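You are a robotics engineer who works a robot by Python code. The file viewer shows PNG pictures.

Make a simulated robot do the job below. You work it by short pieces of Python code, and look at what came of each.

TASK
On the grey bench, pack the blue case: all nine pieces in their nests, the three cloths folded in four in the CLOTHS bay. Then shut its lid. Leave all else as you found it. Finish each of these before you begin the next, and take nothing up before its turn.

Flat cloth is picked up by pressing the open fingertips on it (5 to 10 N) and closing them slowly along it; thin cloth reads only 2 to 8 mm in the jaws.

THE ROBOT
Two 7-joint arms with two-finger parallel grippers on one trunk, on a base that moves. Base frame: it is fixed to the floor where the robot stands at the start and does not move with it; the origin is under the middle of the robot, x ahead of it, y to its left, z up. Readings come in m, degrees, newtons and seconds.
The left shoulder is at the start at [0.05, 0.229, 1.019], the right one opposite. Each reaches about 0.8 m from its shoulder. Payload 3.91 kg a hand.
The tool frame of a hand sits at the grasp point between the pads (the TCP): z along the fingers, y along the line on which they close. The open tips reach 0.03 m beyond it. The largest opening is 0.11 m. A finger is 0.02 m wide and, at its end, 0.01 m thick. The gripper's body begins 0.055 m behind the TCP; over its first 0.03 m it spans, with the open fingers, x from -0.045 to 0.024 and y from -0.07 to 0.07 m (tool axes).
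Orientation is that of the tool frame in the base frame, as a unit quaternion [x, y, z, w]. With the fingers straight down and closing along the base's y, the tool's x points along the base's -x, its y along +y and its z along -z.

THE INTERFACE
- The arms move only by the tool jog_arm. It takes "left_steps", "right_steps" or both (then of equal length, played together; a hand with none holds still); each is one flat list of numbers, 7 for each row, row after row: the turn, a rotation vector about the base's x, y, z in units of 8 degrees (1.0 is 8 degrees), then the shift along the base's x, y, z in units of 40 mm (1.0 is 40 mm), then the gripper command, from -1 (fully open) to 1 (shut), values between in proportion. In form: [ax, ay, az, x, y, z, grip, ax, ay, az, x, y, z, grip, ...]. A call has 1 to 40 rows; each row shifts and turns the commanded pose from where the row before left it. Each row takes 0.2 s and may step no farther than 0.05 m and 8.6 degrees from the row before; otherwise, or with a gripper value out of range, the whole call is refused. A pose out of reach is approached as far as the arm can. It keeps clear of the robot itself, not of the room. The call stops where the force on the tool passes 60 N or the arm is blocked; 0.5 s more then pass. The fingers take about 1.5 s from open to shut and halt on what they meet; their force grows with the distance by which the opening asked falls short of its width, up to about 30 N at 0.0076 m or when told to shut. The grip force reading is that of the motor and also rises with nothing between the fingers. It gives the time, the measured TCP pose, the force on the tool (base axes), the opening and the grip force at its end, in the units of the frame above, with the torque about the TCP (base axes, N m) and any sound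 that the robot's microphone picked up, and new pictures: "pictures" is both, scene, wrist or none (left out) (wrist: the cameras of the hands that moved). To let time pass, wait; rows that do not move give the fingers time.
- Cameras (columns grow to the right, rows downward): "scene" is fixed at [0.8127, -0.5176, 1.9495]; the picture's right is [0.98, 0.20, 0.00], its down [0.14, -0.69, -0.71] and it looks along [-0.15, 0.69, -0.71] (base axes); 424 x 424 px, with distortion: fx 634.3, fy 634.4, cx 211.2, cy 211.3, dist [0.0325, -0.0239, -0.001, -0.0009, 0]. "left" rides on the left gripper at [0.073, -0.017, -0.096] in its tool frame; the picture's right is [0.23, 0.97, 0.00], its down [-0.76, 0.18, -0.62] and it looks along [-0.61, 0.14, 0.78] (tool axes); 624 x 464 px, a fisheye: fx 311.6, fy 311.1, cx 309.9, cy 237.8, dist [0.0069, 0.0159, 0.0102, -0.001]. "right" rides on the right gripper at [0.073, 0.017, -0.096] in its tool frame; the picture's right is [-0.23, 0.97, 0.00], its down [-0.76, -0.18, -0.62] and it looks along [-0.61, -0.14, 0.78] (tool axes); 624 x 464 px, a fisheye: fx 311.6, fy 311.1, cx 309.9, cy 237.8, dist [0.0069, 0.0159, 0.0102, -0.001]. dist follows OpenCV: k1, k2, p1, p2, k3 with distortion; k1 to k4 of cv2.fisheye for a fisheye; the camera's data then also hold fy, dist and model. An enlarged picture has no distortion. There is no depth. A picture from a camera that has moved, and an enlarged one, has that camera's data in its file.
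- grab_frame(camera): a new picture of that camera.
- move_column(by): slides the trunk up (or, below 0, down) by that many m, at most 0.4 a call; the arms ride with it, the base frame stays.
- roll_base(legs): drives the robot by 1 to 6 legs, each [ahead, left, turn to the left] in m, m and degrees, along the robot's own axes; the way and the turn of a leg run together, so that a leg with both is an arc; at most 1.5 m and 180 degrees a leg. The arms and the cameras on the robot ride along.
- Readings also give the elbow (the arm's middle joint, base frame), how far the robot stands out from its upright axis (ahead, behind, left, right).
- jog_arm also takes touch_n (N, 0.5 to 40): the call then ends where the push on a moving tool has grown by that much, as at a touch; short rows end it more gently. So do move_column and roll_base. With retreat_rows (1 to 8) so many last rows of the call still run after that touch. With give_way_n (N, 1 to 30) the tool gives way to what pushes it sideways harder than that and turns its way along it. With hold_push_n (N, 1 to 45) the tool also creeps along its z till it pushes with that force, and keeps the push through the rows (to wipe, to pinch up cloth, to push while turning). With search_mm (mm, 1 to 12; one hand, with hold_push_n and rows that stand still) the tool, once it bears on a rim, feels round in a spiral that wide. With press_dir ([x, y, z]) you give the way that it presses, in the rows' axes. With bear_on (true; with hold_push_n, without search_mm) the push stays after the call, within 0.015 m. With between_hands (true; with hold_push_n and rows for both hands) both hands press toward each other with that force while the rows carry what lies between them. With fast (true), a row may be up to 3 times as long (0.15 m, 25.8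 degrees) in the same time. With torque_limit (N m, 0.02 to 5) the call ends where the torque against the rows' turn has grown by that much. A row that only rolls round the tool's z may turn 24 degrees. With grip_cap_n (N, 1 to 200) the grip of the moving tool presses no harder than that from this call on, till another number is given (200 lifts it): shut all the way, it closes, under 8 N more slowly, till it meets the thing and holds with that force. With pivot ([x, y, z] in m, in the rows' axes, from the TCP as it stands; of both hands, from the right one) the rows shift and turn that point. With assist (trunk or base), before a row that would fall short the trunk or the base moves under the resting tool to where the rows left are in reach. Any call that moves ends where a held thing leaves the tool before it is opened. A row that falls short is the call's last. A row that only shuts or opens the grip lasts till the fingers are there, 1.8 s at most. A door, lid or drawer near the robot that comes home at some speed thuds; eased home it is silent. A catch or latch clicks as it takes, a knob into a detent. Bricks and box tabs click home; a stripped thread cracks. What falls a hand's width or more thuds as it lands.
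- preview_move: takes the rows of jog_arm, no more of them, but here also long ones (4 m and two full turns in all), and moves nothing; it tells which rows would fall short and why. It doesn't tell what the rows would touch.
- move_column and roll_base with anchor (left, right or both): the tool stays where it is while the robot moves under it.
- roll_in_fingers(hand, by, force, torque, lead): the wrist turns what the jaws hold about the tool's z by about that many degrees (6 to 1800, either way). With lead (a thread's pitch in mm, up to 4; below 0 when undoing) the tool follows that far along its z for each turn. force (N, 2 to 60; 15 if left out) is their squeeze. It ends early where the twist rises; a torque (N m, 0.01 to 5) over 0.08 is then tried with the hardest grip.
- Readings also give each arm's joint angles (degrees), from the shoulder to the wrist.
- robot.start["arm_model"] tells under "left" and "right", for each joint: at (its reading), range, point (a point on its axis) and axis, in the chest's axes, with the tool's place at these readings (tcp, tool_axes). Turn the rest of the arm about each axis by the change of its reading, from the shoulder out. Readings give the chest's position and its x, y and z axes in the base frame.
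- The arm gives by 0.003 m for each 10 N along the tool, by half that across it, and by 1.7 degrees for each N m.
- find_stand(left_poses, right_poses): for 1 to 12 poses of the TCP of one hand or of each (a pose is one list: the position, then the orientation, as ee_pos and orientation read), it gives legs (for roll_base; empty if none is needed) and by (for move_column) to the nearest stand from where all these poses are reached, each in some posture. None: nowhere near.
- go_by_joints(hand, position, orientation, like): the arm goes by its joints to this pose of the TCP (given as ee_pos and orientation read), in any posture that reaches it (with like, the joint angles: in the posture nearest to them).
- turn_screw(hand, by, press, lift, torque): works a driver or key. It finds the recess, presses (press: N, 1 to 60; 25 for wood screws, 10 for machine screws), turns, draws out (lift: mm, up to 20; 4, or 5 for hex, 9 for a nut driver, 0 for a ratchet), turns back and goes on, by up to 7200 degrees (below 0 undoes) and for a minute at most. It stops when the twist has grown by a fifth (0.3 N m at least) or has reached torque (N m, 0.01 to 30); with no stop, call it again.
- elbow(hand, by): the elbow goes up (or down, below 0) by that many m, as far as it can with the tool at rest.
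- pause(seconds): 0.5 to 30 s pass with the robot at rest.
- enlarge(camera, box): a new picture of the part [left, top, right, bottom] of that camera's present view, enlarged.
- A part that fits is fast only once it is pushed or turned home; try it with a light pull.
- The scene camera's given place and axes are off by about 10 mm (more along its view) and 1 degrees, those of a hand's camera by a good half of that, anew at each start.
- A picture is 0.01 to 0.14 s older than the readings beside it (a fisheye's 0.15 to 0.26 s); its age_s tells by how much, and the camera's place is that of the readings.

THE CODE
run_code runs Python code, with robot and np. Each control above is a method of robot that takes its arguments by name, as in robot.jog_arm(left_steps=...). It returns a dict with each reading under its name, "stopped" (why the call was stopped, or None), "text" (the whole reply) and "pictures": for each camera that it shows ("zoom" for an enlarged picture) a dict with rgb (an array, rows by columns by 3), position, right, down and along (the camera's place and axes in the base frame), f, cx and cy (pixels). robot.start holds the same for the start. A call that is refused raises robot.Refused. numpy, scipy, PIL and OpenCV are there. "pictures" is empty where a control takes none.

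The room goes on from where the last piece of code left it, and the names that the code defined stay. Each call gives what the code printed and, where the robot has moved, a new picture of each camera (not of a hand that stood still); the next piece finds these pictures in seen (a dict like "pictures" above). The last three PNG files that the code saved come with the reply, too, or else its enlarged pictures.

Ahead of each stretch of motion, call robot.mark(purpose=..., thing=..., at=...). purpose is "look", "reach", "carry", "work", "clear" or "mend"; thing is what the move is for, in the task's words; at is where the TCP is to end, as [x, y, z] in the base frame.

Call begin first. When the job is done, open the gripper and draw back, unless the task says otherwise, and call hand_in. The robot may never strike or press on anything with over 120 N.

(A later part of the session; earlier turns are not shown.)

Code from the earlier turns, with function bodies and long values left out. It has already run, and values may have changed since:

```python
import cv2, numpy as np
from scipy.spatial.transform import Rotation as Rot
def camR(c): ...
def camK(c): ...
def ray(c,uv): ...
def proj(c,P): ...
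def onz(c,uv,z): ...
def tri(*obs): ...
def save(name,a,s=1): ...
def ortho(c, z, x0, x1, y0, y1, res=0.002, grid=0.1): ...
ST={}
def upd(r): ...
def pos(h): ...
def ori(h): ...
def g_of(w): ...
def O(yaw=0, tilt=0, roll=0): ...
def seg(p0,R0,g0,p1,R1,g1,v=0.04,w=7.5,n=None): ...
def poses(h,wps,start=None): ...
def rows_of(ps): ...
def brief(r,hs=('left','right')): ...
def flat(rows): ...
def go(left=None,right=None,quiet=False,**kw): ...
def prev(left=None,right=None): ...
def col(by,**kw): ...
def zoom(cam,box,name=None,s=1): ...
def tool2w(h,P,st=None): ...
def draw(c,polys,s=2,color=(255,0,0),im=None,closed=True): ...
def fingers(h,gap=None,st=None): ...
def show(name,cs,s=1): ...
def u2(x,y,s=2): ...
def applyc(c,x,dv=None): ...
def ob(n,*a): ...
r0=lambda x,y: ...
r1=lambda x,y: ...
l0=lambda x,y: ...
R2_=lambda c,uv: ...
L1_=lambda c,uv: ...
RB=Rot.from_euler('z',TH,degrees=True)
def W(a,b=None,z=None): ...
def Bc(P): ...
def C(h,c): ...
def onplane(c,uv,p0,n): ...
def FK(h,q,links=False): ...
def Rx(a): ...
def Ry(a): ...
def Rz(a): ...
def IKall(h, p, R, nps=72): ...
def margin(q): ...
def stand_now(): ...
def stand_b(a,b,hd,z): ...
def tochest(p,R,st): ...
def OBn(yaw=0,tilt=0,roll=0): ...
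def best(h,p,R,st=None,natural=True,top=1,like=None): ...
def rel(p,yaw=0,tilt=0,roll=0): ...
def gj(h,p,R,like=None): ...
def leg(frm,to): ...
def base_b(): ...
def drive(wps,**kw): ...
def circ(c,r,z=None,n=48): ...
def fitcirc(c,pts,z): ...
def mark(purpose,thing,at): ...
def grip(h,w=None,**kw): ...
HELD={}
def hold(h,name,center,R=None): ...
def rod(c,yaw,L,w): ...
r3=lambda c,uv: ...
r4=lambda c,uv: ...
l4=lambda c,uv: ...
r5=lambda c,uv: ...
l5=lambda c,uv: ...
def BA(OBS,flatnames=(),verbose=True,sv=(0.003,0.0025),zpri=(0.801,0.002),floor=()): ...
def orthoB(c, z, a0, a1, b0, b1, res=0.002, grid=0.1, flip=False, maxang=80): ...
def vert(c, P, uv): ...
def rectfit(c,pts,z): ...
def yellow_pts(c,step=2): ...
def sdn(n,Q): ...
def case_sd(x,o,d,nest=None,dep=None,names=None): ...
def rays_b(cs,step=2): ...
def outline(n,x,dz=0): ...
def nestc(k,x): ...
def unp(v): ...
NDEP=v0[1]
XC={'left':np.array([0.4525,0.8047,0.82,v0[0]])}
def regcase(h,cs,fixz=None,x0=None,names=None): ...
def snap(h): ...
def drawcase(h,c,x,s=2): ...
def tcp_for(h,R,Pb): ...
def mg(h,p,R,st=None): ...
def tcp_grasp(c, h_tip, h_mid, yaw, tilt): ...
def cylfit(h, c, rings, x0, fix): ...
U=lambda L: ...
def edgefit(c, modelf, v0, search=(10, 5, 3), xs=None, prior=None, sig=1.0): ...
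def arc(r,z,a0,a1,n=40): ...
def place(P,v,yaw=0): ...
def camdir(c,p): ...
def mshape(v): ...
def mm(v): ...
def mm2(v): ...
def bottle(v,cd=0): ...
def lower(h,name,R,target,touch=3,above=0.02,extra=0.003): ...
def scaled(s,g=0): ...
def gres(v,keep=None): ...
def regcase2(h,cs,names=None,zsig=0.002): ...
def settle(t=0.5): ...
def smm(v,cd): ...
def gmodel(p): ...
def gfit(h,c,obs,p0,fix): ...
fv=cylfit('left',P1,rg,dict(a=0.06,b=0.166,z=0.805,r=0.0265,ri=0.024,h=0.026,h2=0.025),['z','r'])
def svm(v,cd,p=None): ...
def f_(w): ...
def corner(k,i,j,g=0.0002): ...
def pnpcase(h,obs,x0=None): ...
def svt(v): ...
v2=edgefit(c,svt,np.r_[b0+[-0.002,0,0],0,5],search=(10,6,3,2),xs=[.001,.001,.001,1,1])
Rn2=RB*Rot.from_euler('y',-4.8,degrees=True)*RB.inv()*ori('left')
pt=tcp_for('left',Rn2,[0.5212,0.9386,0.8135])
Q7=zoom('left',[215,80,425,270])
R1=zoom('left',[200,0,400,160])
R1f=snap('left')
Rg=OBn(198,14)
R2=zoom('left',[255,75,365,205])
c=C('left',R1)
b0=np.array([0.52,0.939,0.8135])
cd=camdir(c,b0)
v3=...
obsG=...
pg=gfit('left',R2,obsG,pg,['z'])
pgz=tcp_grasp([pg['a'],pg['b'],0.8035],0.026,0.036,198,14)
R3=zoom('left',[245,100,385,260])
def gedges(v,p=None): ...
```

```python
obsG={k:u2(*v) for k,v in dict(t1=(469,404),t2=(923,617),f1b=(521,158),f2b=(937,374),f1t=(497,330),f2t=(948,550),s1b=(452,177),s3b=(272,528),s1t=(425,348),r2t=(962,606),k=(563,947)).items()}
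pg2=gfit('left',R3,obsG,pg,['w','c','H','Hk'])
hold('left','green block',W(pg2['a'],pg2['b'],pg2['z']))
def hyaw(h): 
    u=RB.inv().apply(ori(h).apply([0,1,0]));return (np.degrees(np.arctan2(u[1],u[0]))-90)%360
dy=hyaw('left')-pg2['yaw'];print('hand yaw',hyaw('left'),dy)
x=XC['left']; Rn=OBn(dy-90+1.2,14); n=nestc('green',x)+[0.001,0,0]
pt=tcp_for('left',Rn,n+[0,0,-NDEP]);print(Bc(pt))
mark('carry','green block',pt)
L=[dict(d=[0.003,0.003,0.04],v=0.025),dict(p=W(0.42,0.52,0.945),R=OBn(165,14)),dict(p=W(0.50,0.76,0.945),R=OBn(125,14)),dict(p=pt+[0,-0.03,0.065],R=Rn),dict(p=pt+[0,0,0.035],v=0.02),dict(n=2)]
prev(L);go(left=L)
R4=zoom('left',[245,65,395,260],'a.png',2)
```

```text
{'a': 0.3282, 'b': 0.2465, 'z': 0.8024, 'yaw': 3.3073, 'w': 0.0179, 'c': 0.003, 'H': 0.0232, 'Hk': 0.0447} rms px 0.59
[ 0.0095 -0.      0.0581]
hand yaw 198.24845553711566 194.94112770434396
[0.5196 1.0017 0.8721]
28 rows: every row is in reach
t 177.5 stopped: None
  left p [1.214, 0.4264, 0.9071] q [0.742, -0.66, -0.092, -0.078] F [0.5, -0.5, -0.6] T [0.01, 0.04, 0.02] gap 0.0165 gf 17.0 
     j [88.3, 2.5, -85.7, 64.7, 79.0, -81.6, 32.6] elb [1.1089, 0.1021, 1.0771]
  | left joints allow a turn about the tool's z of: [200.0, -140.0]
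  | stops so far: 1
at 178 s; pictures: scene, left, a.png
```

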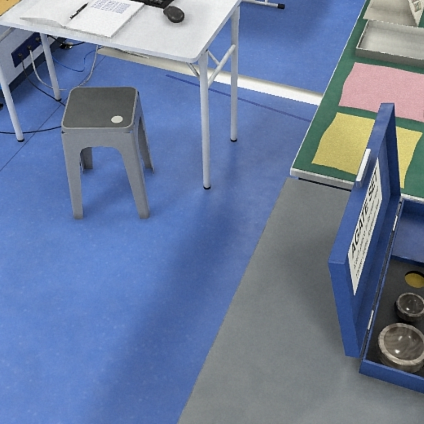

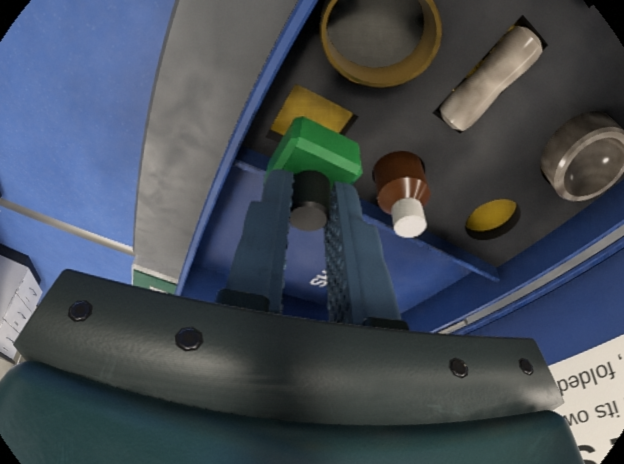

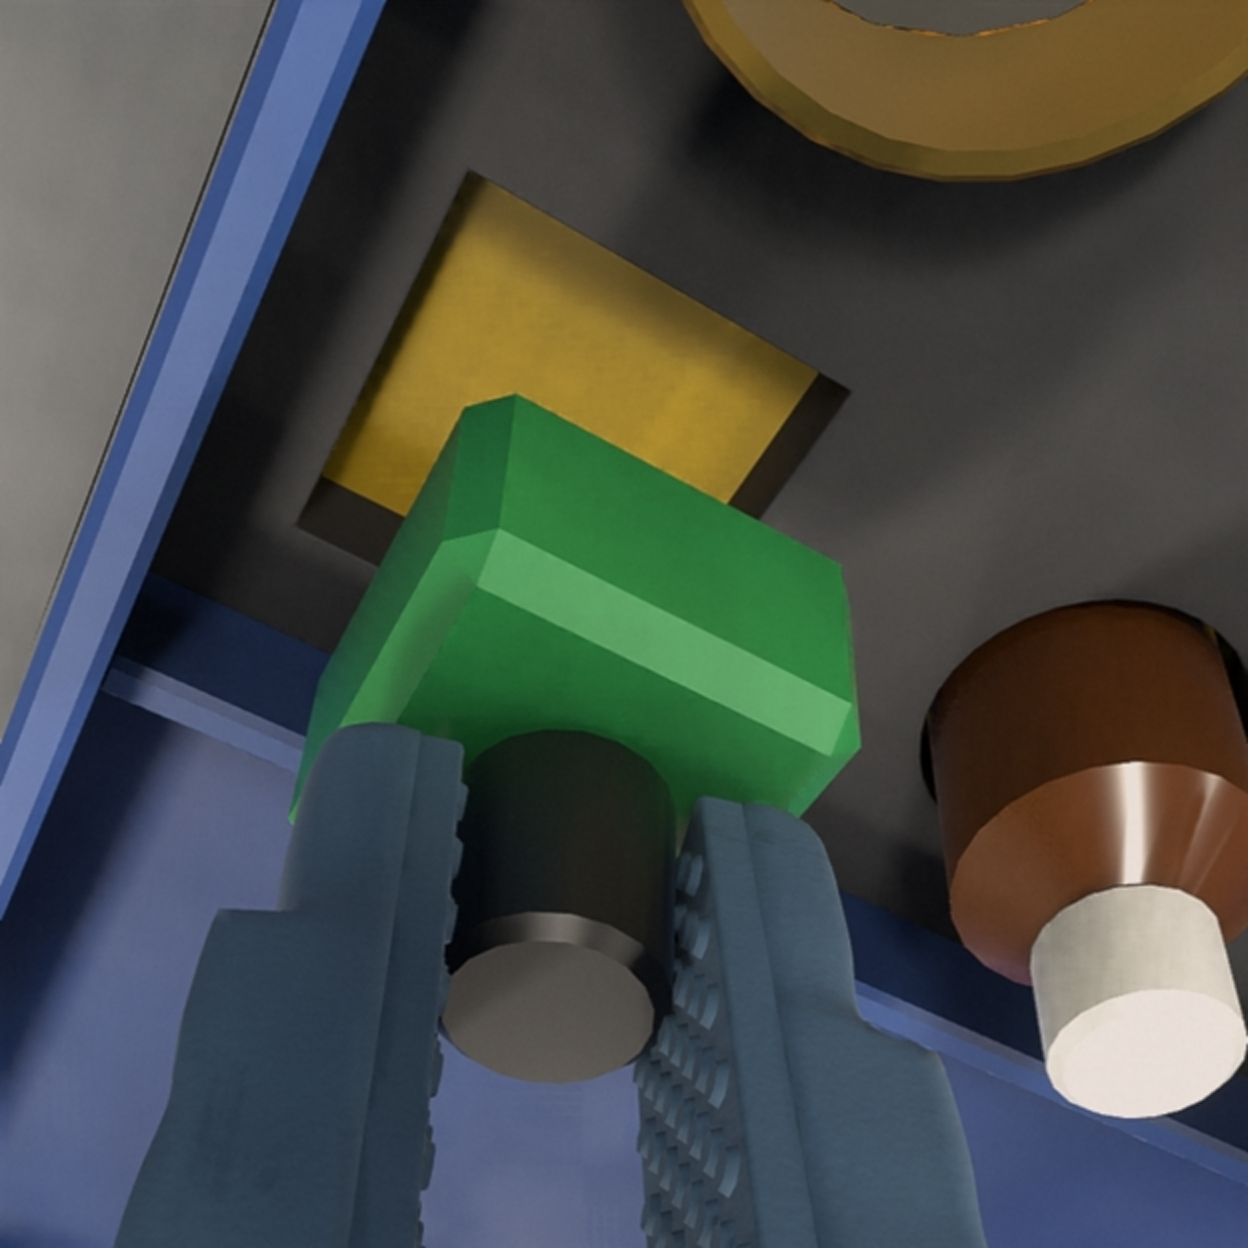

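```python
b0=Bc(pos('left')+ori('left').apply(HELD['left']['off']))
obsG={k:u2(*v) for k,v in dict(t1=(476,586),t2=(829,757),f1b=(516,394),f2b=(841,565),f1t=(499,529),f2t=(852,704),s1b=(465,408),s3b=(321,676),s1t=(443,542),r2t=(861,747),k=(549,1011)).items()}
pg3=gfit('left',R4,obsG,dict(pg2,a=b0[0],b=b0[1],z=b0[2],yaw=-88),['w','c','H','Hk'])
for zf in(0.8215,0.823):
    E=Bc(onz(C('left',R4),U([(469,169),(852,391),(297,525)]),zf));print(zf,(E[1]+E[2])/2,np.linalg.norm(E[1]-E[0]).round(4),np.linalg.norm(E[2]-E[0]).round(4),np.degrees(np.arctan2(*(E[2]-E[0])[[1,0]])),np.degrees(np.arctan2(*(E[0]-E[1])[[1,0]])))
```

```text
{'a': 0.5174, 'b': 1.0059, 'z': 0.8485, 'yaw': -89.1208, 'w': 0.0179, 'c': 0.003, 'H': 0.0232, 'Hk': 0.0447} rms px 1.02
0.8215 [0.5192 1.0078 0.8215] 0.0397 0.0396 90.94862401990599 0.679349121075595
0.823 [0.5196 1.0069 0.823 ] 0.0393 0.0392 90.94862401990618 0.6793491210753453
at 178 s; pictures: none, as the robot has not moved
```

```python
hold('left','green block',W(pg3['a'],pg3['b'],pg3['z']))
lower('left','green block',ori('left'),[0.5193,1.0074,0.8125],touch=3,above=0.018,extra=0.003)
settle()
R5=zoom('left',[245,85,395,260],'a.png')
```

```text
[ 0.0098 -0.0003  0.0579]
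t 179.9 stopped: stopped in row 4 (left hand): the force on the tool changed by as much as was asked; the commanded pose now lies on the row's line, as far along as the tool got
  left p [1.216, 0.4274, 0.8708] q [0.742, -0.66, -0.092, -0.078] F [0.1, 0.2, -0.6] T [-0.07, -0.01, 0.01] gap 0.0165 gf 17.1 
     j [85.4, 2.1, -88.4, 64.1, 77.5, -77.8, 33.0] elb [1.1121, 0.103, 1.061]
  | left joints allow a turn about the tool's z of: [200.0, -140.0]
  | stops so far: 1
  | stopped in row 4 (left hand): the force on the tool changed by as much as was asked; the commanded pose now lies on the row's line, as far along as the tool got
base of piece [0.5192 1.0072 0.8122]
at 180 s; pictures: scene, left, a.png
```

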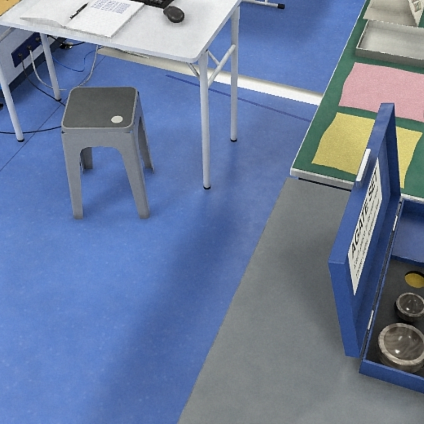

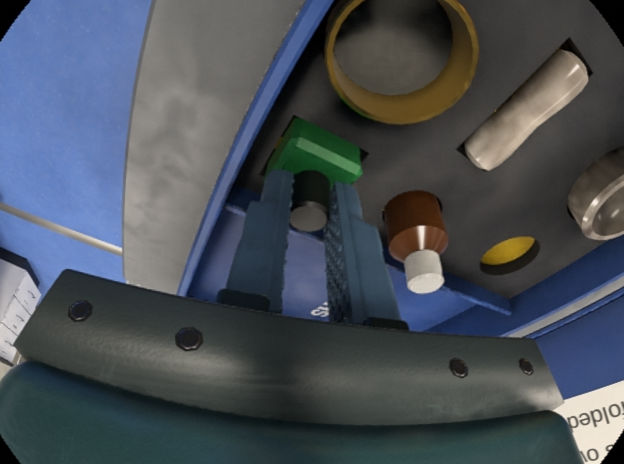

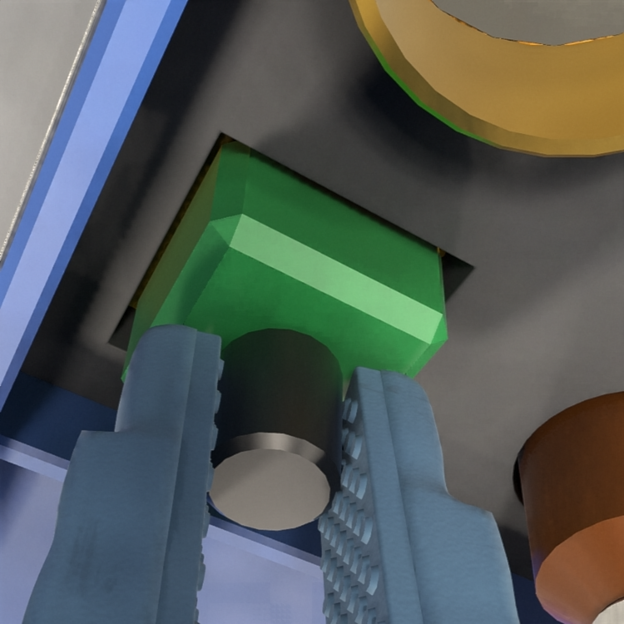

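```python
mark('clear','green block',W(0.52,0.66,0.98))
go(left=[dict(d=[0,0,0.0005],w=0.03,n=1),dict(n=1),dict(d=[0,-0.005,0.05],v=0.028),dict(p=W(0.53,0.85,0.97),R=OBn(90,5)),dict(p=W(0.52,0.62,0.98),R=OBn(70,0))])
def OF(h,phi,lean=0):
    # jaws close along a; phi>0: fingertips point forward (-a); lean>0: hand leans outward
    return OBn(90,lean,phi) if h=='left' else OBn(270,lean,-phi)
for a0,zc in((0.92,1.09),(0.92,1.16),(0.96,1.09),(0.96,1.16),(0.99,1.09),(0.99,1.16)):
    st=stand_b(a0,0.45,180,zc)
    print(a0,zc,'jar',[mg('right',(0.365,0.99,z),OBn(y,18),st) for y in(135,150) for z in(0.857,0.93)],
      'fold',[[mg('left',(a,0.34,z),OF('left',ph,10),st) for a,z,ph in((0.36,0.833,0),(0.36,0.90,0),(0.47,0.93,20),(0.58,0.85,45),(0.6,0.84,30),(0.64,0.90,45))]])
```

```text
t 183.9 stopped: None
  left p [1.151, 0.0494, 0.9794] q [-0.499, 0.866, -0.001, 0.003] F [0.4, -0.2, 0.7] T [0.02, 0.06, 0.01] gap 0.0296 gf 0.0 
     j [93.6, 64.0, -72.8, 137.6, 106.6, -102.2, 9.0] elb [0.981, -0.1901, 1.0991]
  | left joints allow a turn about the tool's z of: [180.0, -160.0]
  | stops so far: 1
0.92 1.09 jar [46, 39, 47, 40] fold [[44, 41, 26, None, None, None]]
0.92 1.16 jar [51, 46, 52, 47] fold [[46, 44, 26, 6, 5, None]]
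0.96 1.09 jar [40, 40, 41, 42] fold [[40, 38, 35, 3, 5, None]]
0.96 1.16 jar [34, 40, 35, 41] fold [[38, 40, 36, 11, 11, None]]
0.99 1.09 jar [22, 23, 24, 26] fold [[30, 32, 42, 8, 10, None]]
0.99 1.16 jar [7, 22, 12, 24] fold [[19, 29, 43, 16, 16, 1]]
at 184 s; pictures: scene, left
```

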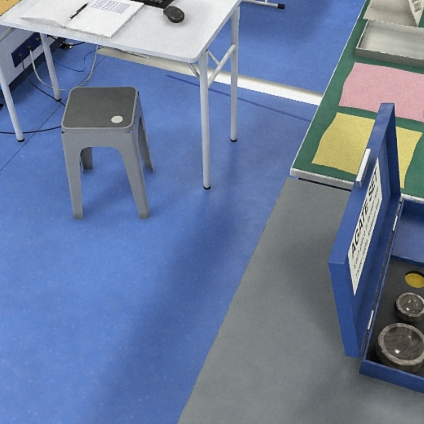

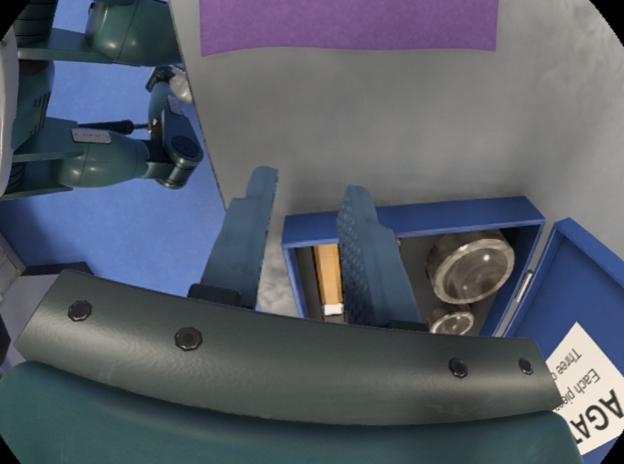

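```python
mark('carry','quartz sand jar',W(0.565,0.77,1.0))
r=drive([(0.98,0.46,180)])
r=col(0.055)
x=XC['right']=XC['left'].copy();x[2]=0.819
Rn=OBn(140,18);n=nestc('jar',x);pt=tcp_for('right',Rn,n+[0,0,-NDEP]);print(Bc(pt),Bc(pos('right')),hyaw('right'))
mark('carry','quartz sand jar',pt)
Rr=[dict(p=W(0.43,0.93,0.965),R=OBn(150,18)),dict(p=pt+[0.008,-0.008,0.065],R=Rn,v=0.03),dict(p=pt+[0,0,0.04],v=0.02),dict(n=2)]
prev(right=Rr)
```

```text
legs [[-0.134, 0.073, 43.3]]
t 186.5 stopped: None
  | stops so far: 1
base(bench) [  0.9796   0.46   179.4   ] [0.45, 0.3, 0.56, 0.58] [1.5783, -0.1848, 1.0839]
column None [1.5785, -0.1847, 1.1398] [-0.359, 0.144]
[0.3516 0.9999 0.8548] [0.5609 0.7712 1.004 ] 179.64789877241287
14 rows: every row is in reach
at 188 s; pictures: scene, right, left
```

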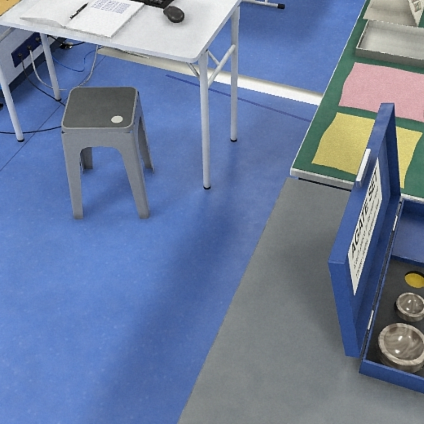

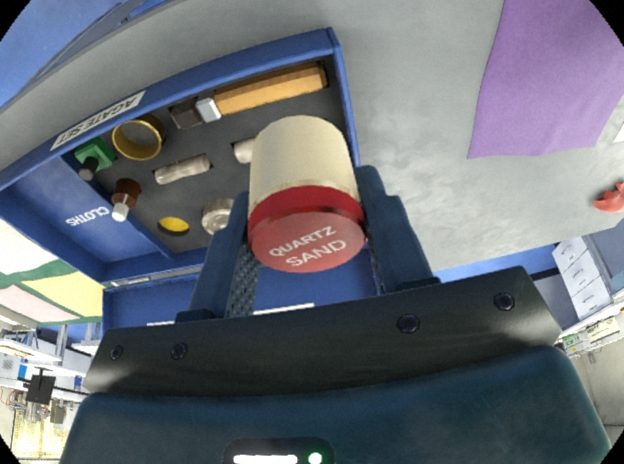

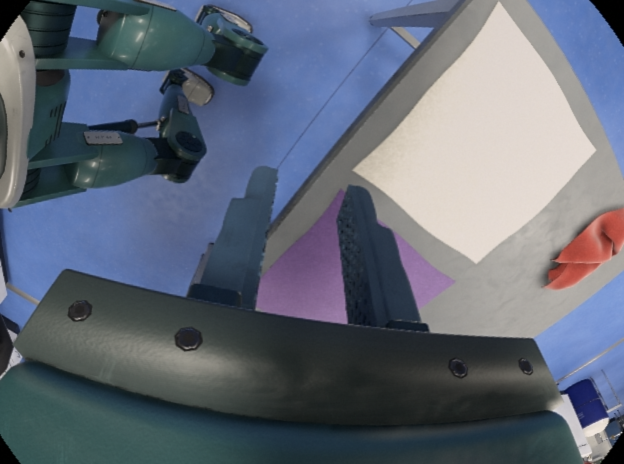

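```python
go(right=Rr)
T1=zoom('right',[215,50,405,290]);c=C('right',T1)
b0=Bc(pos('right')+ori('right').apply(HELD['right']['off']));cd=camdir(c,b0);print(b0,n)
T2=zoom('right',[30,0,300,200]);T3=zoom('right',[370,0,600,200])
save('a.png',draw(c,[W(circ(b0,0.0227)),W(circ(n,0.0243))],2,closed=False));show('b.png',[T2,T3])
```

```text
t 190.7 stopped: None
  right p [1.0496, 0.453, 0.8954] q [0.896, -0.415, -0.142, -0.067] F [0.0, -0.2, -1.0] T [0.03, 0.0, 0.0] gap 0.0456 gf 14.1 
     j [78.0, 37.6, -66.8, 25.0, 63.6, -71.7, 26.6] elb [1.352, 0.2659, 1.0929]
  | right joints allow a turn about the tool's z of: [140.0, -200.0]
  | stops so far: 1
[0.3549 0.9983 0.8502] [0.3543 0.9981 0.819 ]
at 191 s; pictures: scene, right, a.png, b.png
```

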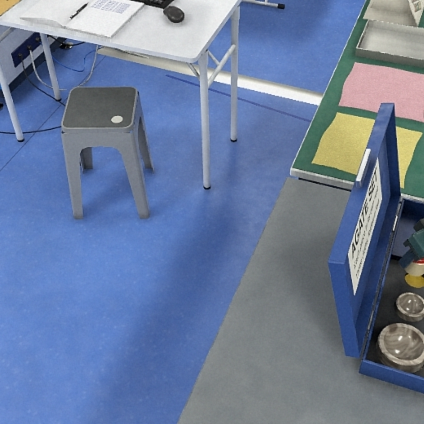

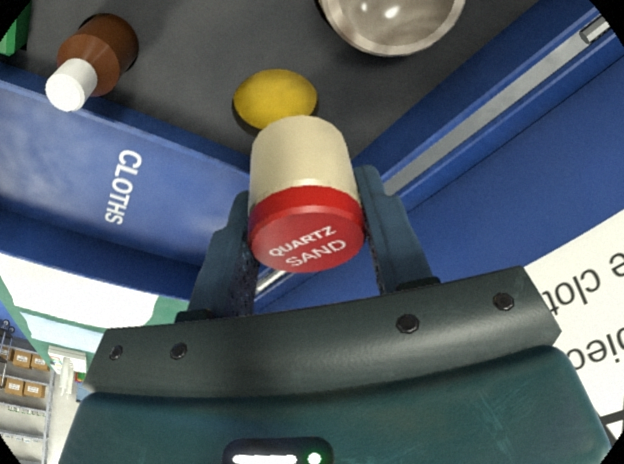

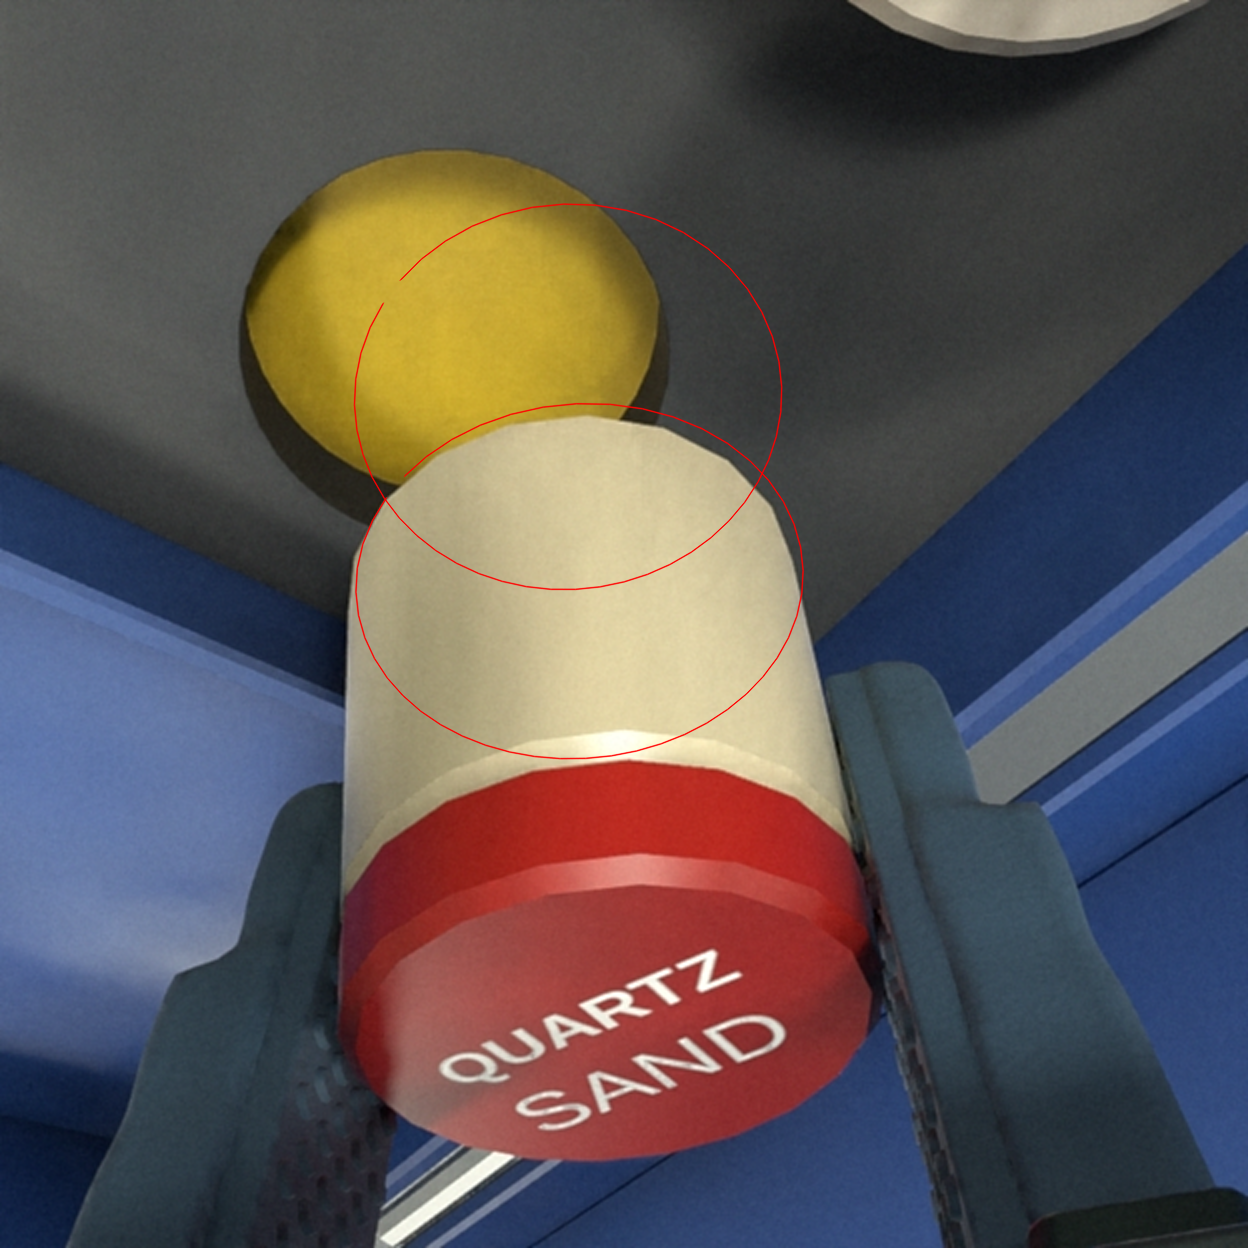

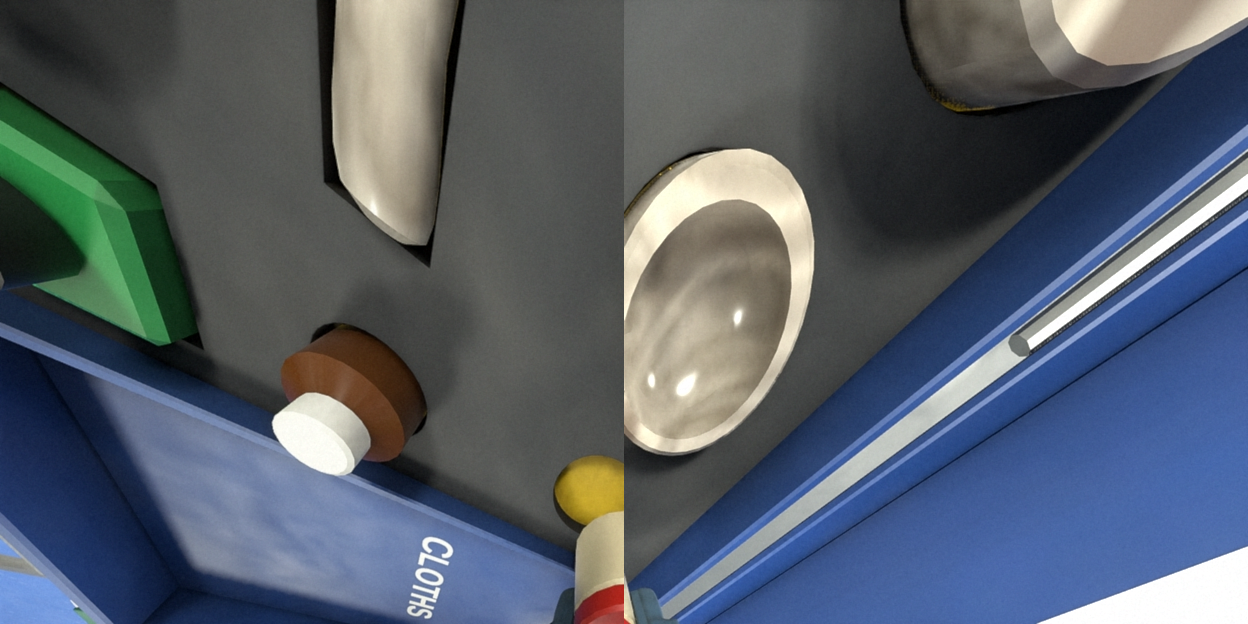

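```python
NP=U([(239,345),(250,285),(290,218),(350,170),(410,151),(460,150),(515,159),(570,185),(620,228),(655,285),(670,350),(662,415),(262,430),(310,490),(360,521)])
for zf in(0.816,0.819,0.822): print(zf,fitcirc(c,NP,zf))
x=pnpcase('right',[(T2,corner('spestle',1,1),(324,182)),(T2,corner('spestle',-1,1),(431,267)),(T2,corner('green',-1,1),(204,349))],x0=XC['right']+[0.012,0.006,0,0]);print(nestc('jar',x))
rg=[(U([(354,557),(383,503),(437,458),(507,426),(585,416),(663,427),(728,460),(772,508)]),'r',None),
(U([(344,910),(380,850),(445,800),(530,770),(627,760),(718,770),(795,798),(850,845)]),'rc','h1'),
(U([(358,1035),(385,985),(455,935),(545,898),(640,884),(730,895),(810,925),(870,985),(865,1040),(820,1090),(720,1140),(600,1160),(480,1148),(395,1105)]),'rt','h')]
for r_ in(0.0225,0.0229): fj=cylfit('right',T1,rg,dict(a=b0[0],b=b0[1],z=b0[2],r=r_,rc=0.0229,rt=0.021,h1=0.04,h=0.051),['r'])
```

```text
0.816 (array([0.3666, 1.002 ]), np.float64(0.0239), np.float64(0.0001))
0.819 (array([0.3677, 1.0004]), np.float64(0.0234), np.float64(0.0001))
0.822 (array([0.3687, 0.9988]), np.float64(0.0229), np.float64(0.0001))
pnp [0.4632 0.8095 0.8166 0.5657] [-0.5 -1.1 -0.1  1.3  0.7  0.1 -1.1 -0.8]
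[0.3632 1.0044 0.8166]
{'a': 0.356, 'b': 0.9976, 'z': 0.8537, 'r': 0.0225, 'rc': 0.0221, 'rt': 0.0204, 'h1': 0.04, 'h': 0.0503} rms 0.00022
{'a': 0.3548, 'b': 0.9989, 'z': 0.8517, 'r': 0.0229, 'rc': 0.0225, 'rt': 0.0207, 'h1': 0.0407, 'h': 0.0512} rms 0.00022
at 191 s; pictures: none, as the robot has not moved
```

```python
hold('right','quartz sand jar',W(0.3560,0.9976,0.8537))
lower('right','quartz sand jar',Rn,[0.3655,1.0037,0.8045],touch=3,above=0.024,extra=0.003)
settle()
T4=zoom('right',[215,80,405,290],'a.png')
```

```text
[ 0.0172 -0.0006  0.0383]
t 193.2 stopped: stopped in row 5 (right hand): the force on the tool changed by as much as was asked; the commanded pose now lies on the row's line, as far along as the tool got
  right p [1.0589, 0.4572, 0.8599] q [0.896, -0.414, -0.143, -0.067] F [0.1, -0.3, 0.6] T [0.06, -0.02, 0.0] gap 0.0456 gf 14.1 
     j [73.8, 38.2, -65.4, 25.0, 63.6, -68.1, 26.3] elb [1.358, 0.2681, 1.0749]
  | right joints allow a turn about the tool's z of: [140.0, -200.0]
  | stops so far: 1
  | stopped in row 5 (right hand): the force on the tool changed by as much as was asked; the commanded pose now lies on the row's line, as far along as the tool got
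base of piece [0.3644 1.0034 0.8182]
at 194 s; pictures: scene, right, a.png
```

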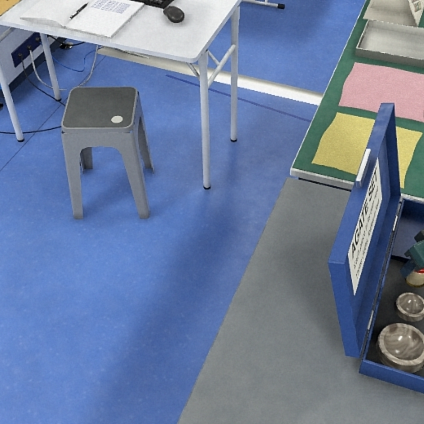

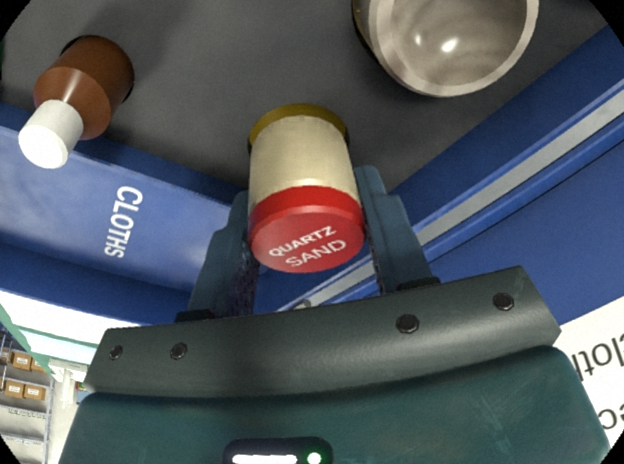

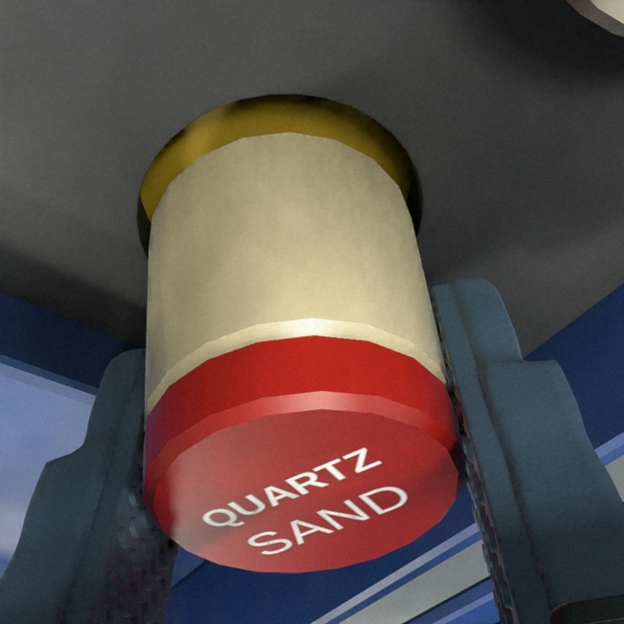

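```python
c=C('right',T4)
NP=[(137,215),(143,175),(165,143),(205,114),(245,98),(285,94),(325,99),(365,117),(395,143),(416,175),(423,205),(418,240),(141,245)]
for zf in(0.8136,0.816,0.818): print(zf,fitcirc(c,NP,zf))
b0=Bc(pos('right')+ori('right').apply(HELD['right']['off']));print(b0)
print(fitcirc(c,[(151,218),(169,183),(200,156),(243,137),(290,132),(335,139),(375,160),(401,188)],b0[2]))
X,e=tri((C('right',T1),u2(440,150)),(c,(285,94)));print(Bc(X),e)
```

```text
0.8136 (array([0.3654, 1.0026]), np.float64(0.0243), np.float64(0.0002))
0.816 (array([0.3667, 1.0011]), np.float64(0.0238), np.float64(0.0002))
0.818 (array([0.3678, 0.9998]), np.float64(0.0234), np.float64(0.0002))
[0.3644 1.0033 0.8182]
(array([0.3649, 1.0034]), np.float64(0.0223), np.float64(0.0))
[0.3811 0.9815 0.8175] [0.0008, 0.0008]
at 194 s; pictures: none, as the robot has not moved
```

```python
T5=zoom('right',[130,130,280,280]);c5=C('right',T5)
def fingerbox(h,st=None,gap=None):
    st=st or ST;gap=st[h+'_finger_gap'] if gap is None else gap;out=[]
    for sg in(1,-1):
        y=sg*gap/2; out.append(tool2w(h,[[0.01,y,0.03],[-0.01,y,0.03],[-0.01,y+sg*0.01,0.03],[0.01,y+sg*0.01,0.03]],st))
    return out
print([Bc(f) for f in fingerbox('right')])
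save('a.png',draw(c5,fingerbox('right'),2))
```

```text
[array([[0.3462, 0.9881, 0.8282],
       [0.3316, 1.0003, 0.8344],
       [0.3251, 0.9926, 0.8344],
       [0.3397, 0.9804, 0.8282]]), array([[0.3754, 1.0231, 0.8283],
       [0.3608, 1.0353, 0.8345],
       [0.3672, 1.0429, 0.8346],
       [0.3818, 1.0307, 0.8284]])]
at 194 s; pictures: a.png
```

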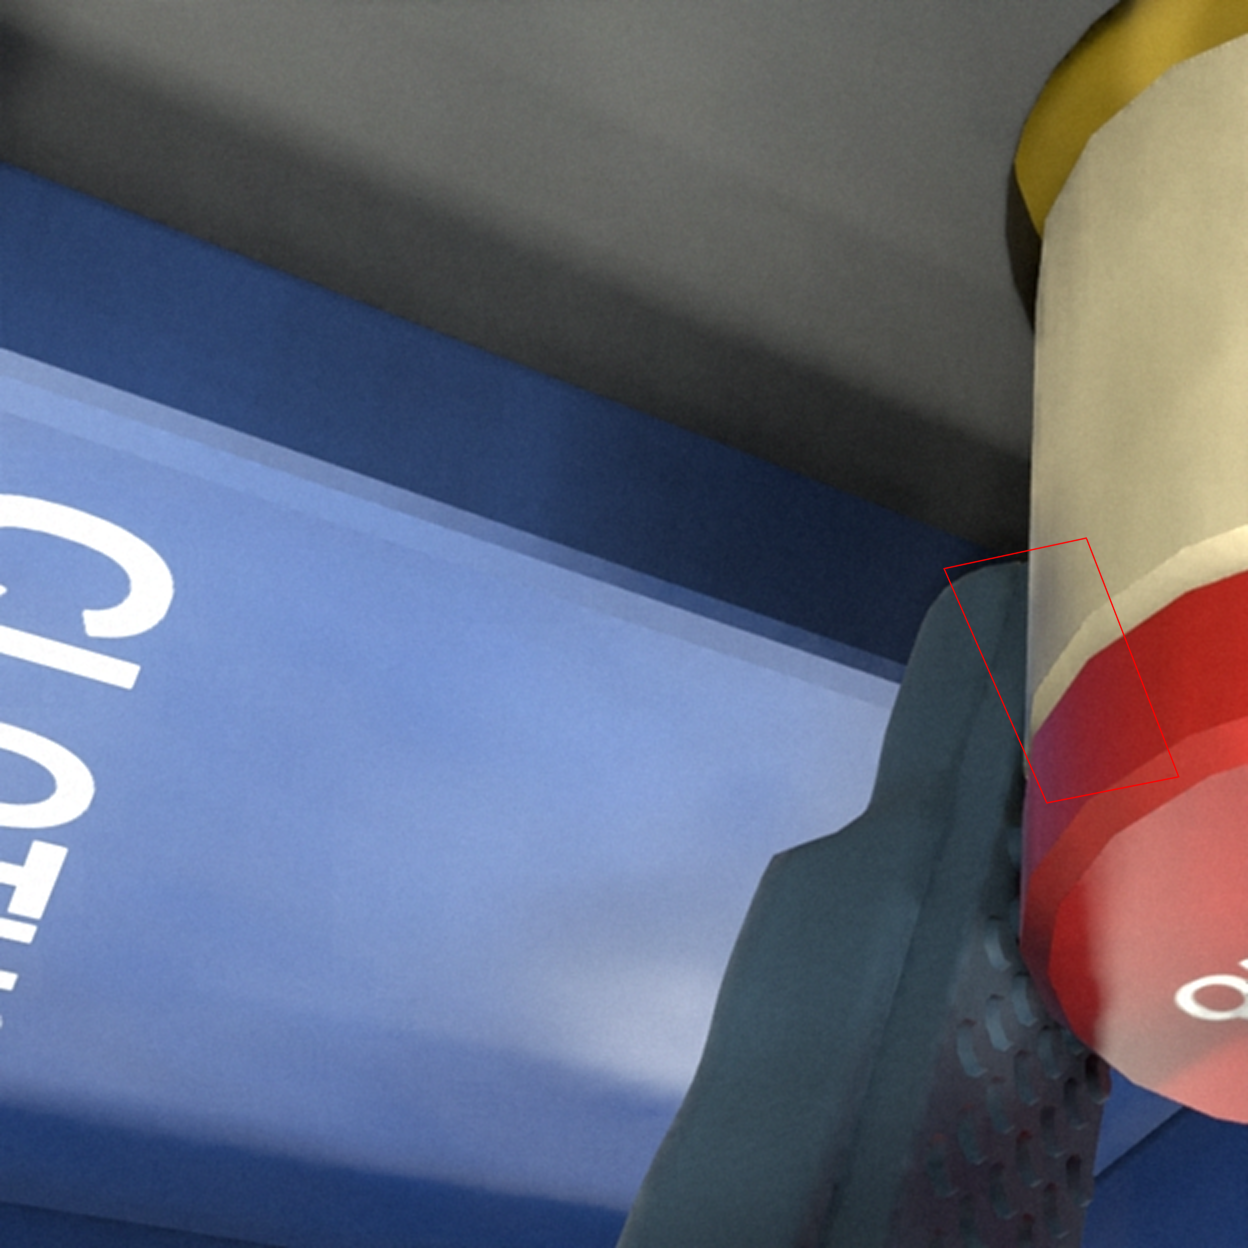

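```python
for zf in(0.8136,0.816,0.818):
    F_=Bc(onz(c5,U([(0,163),(985,560)]),zf));n_=RB.apply([0,1,0])
    t=Bc(onplane(c5,u2(903,665),W(F_[1]),n_));t2=Bc(onplane(c5,u2(901,685),W(F_[1]+[0,0.0012,0]),n_))
    print(zf,F_.round(4).tolist(),'top edge',t,t2)
```

```text
0.8136 [[0.438, 1.0437, 0.8136], [0.373, 1.0433, 0.8136]] top edge [0.3788 1.0433 0.8266] [0.3784 1.0445 0.8274]
0.816 [[0.4378, 1.0413, 0.816], [0.3741, 1.0409, 0.816]] top edge [0.3798 1.0409 0.8287] [0.3794 1.0421 0.8295]
0.818 [[0.4376, 1.0393, 0.818], [0.375, 1.0389, 0.818]] top edge [0.3807 1.0389 0.8305] [0.3802 1.0401 0.8312]
at 194 s; pictures: none, as the robot has not moved
```

```python
p0=pos('right');sh=RB.apply([0.0022,-0.0028,0])
mark('carry','quartz sand jar',p0+sh-[0,0,0.01])
go(right=[dict(p=p0+sh+[0,0,0.0008],n=1),dict(n=1)],quiet=True)
r=go(right=[dict(p=p0+sh-[0,0,0.016],v=0.004)],touch_n=3)
settle();print(Bc(pos('right')+ori('right').apply(HELD['right']['off'])))
T6=zoom('right',[215,80,405,290],'a.png')
```

```text
t 196.6 stopped: stopped in row 5 (right hand): the force on the tool changed by as much as was asked; the commanded pose now lies on the row's line, as far along as the tool got
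  right p [1.061, 0.4541, 0.8489] q [0.896, -0.415, -0.142, -0.068] F [0.2, 0.0, 0.3] T [0.04, 0.0, 0.01] gap 0.0456 gf 14.4 
     j [72.2, 38.6, -65.1, 26.6, 63.3, -67.4, 27.4] elb [1.3619, 0.2689, 1.069]
  | right joints allow a turn about the tool's z of: [140.0, -200.0]
  | stops so far: 1
  | stopped in row 5 (right hand): the force on the tool changed by as much as was asked; the commanded pose now lies on the row's line, as far along as the tool got
[0.3671 1.0007 0.8072]
at 197 s; pictures: scene, right, a.png
```

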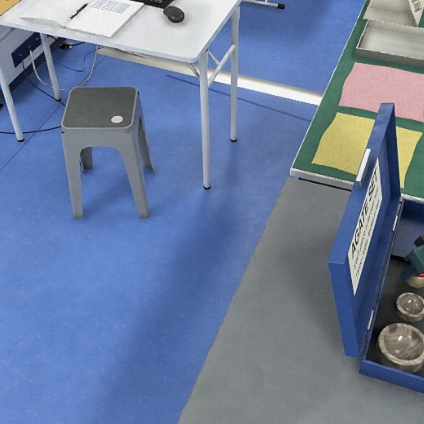

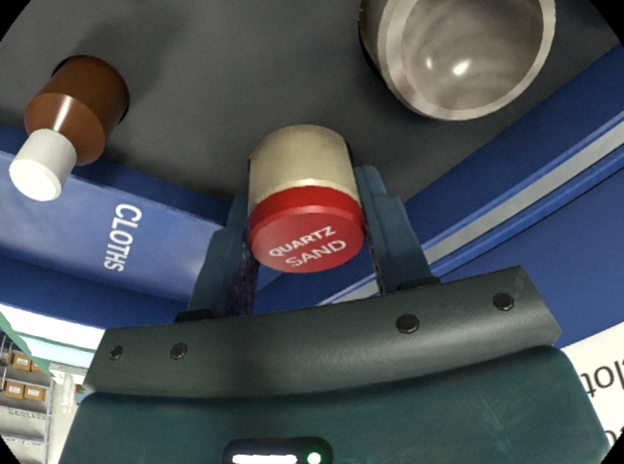

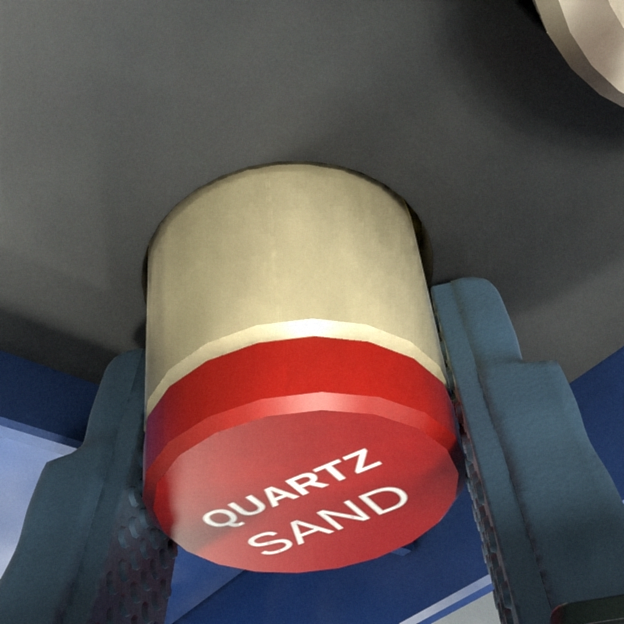

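```python
mark('clear','quartz sand jar',W(0.47,0.93,0.98))
zt=ori('right').apply([0,0,1])
go(right=[dict(d=[0,0,0.0006],w=0.0495,n=1),dict(n=1),dict(d=[0.003,-0.003,0.025],v=0.015),dict(d=-0.04*zt,w=0.055,v=0.03),dict(p=W(0.47,0.93,0.985),R=OBn(175,5)),dict(n=2)])
T7=zoom('right',[60,10,560,300],'a.png',2)
T8=snap('right')
```

```text
t 200.8 stopped: None
  right p [1.155, 0.3647, 0.9844] q [0.99, -0.13, -0.044, -0.005] F [0.2, -0.2, 0.1] T [0.03, 0.03, 0.0] gap 0.0545 gf 0.1 
     j [75.6, 62.6, -61.8, 75.5, 78.3, -98.1, 14.6] elb [1.4641, 0.34, 1.109]
  | right joints allow a turn about the tool's z of: [160.0, -180.0]
  | stops so far: 1
at 201 s; pictures: scene, right, a.png
```

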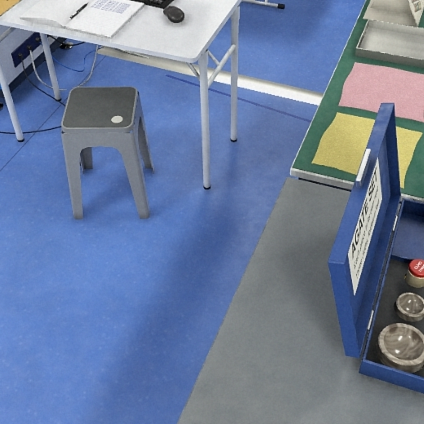

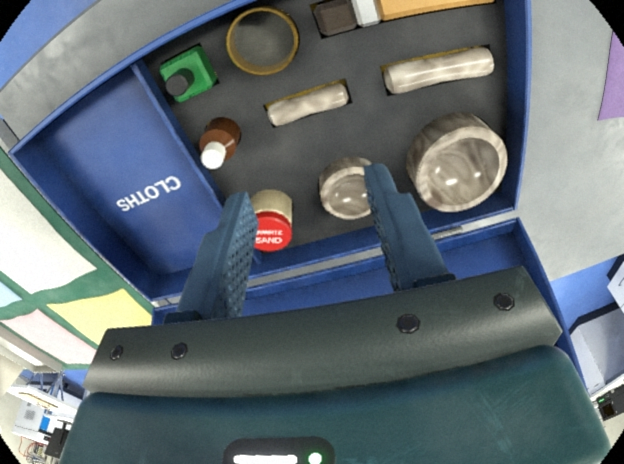

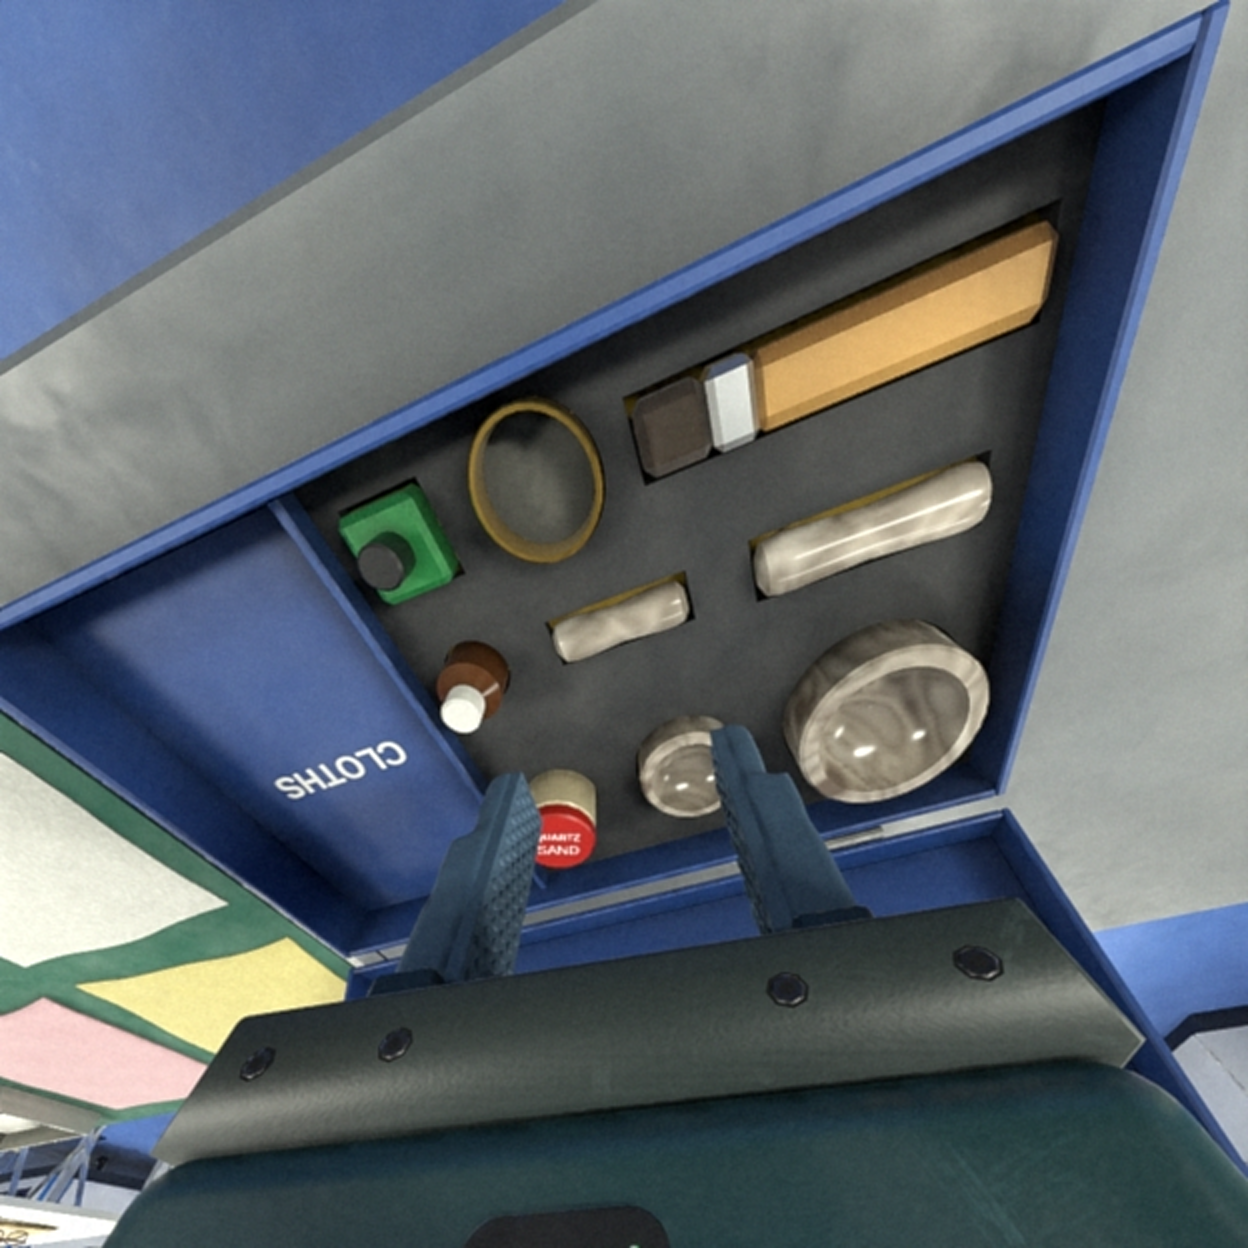

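```python
c=C('right',T8)
print('wall tops',Bc(onz(c,[(12,152),(153,301),(519,209),(140,64)],0.845)),'floor',Bc(onz(c,[(160,275)],0.806)),'divider',Bc(onz(c,[(137,66),(222,205)],0.831)))
T9=zoom('right',[0,50,270,320])
mark('reach','purple cloth',W(0.38,0.335,0.94))
L=[dict(p=W(0.40,0.325,0.96),R=OF('left',0,5),w=0.05,v=0.028),dict(n=8)]
Rr=[dict(p=W(0.46,0.70,0.975),R=OBn(225,3),w=0.05),dict(p=W(0.40,0.575,0.96),R=OF('right',0,5)),dict(n=2)]
prev(L,Rr);go(L,Rr)
UL=snap('left');UR=snap('right')
show('a.png',[orthoB(C('left',UL),0.805,0.25,0.68,0.22,0.68,0.0008,0.05,True),orthoB(C('right',UR),0.80,0.25,0.68,0.22,0.68,0.0008,0.05,True)])
show('b.png',[T9],2)
```

```text
wall tops [[0.5613 1.2198 0.845 ]
 [0.2987 1.215  0.845 ]
 [0.3034 0.7369 0.845 ]
 [0.555  1.0331 0.845 ]] floor [0.3073 1.2084 0.806 ] divider [[0.5551 1.044  0.831 ]
 [0.4006 1.0424 0.831 ]]
19 rows: every row is in reach
t 204.7 stopped: None
  left p [0.9819, -0.2208, 0.9592] q [-0.644, 0.764, 0.027, 0.031] F [0.4, 0.1, 0.6] T [-0.02, 0.04, 0.02] gap 0.0496 gf 0.1 
     j [85.8, 23.8, -80.0, 65.2, 86.6, -92.7, -48.7] elb [1.183, -0.455, 1.12]
  right p [1.0232, 0.0263, 0.9606] q [0.765, 0.643, -0.031, 0.027] F [0.0, -0.2, -0.2] T [0.02, 0.01, 0.0] gap 0.0496 gf 0.0 
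     j [81.7, 17.7, -71.2, 61.5, 78.8, -97.3, -48.6] elb [1.289, 0.1769, 1.1012]
  | left joints allow a turn about the tool's z of: [120.0, -220.0]
  | right joints allow a turn about the tool's z of: [220.0, -120.0]
  | stops so far: 1
at 205 s; pictures: scene, right, left, a.png, b.png
```

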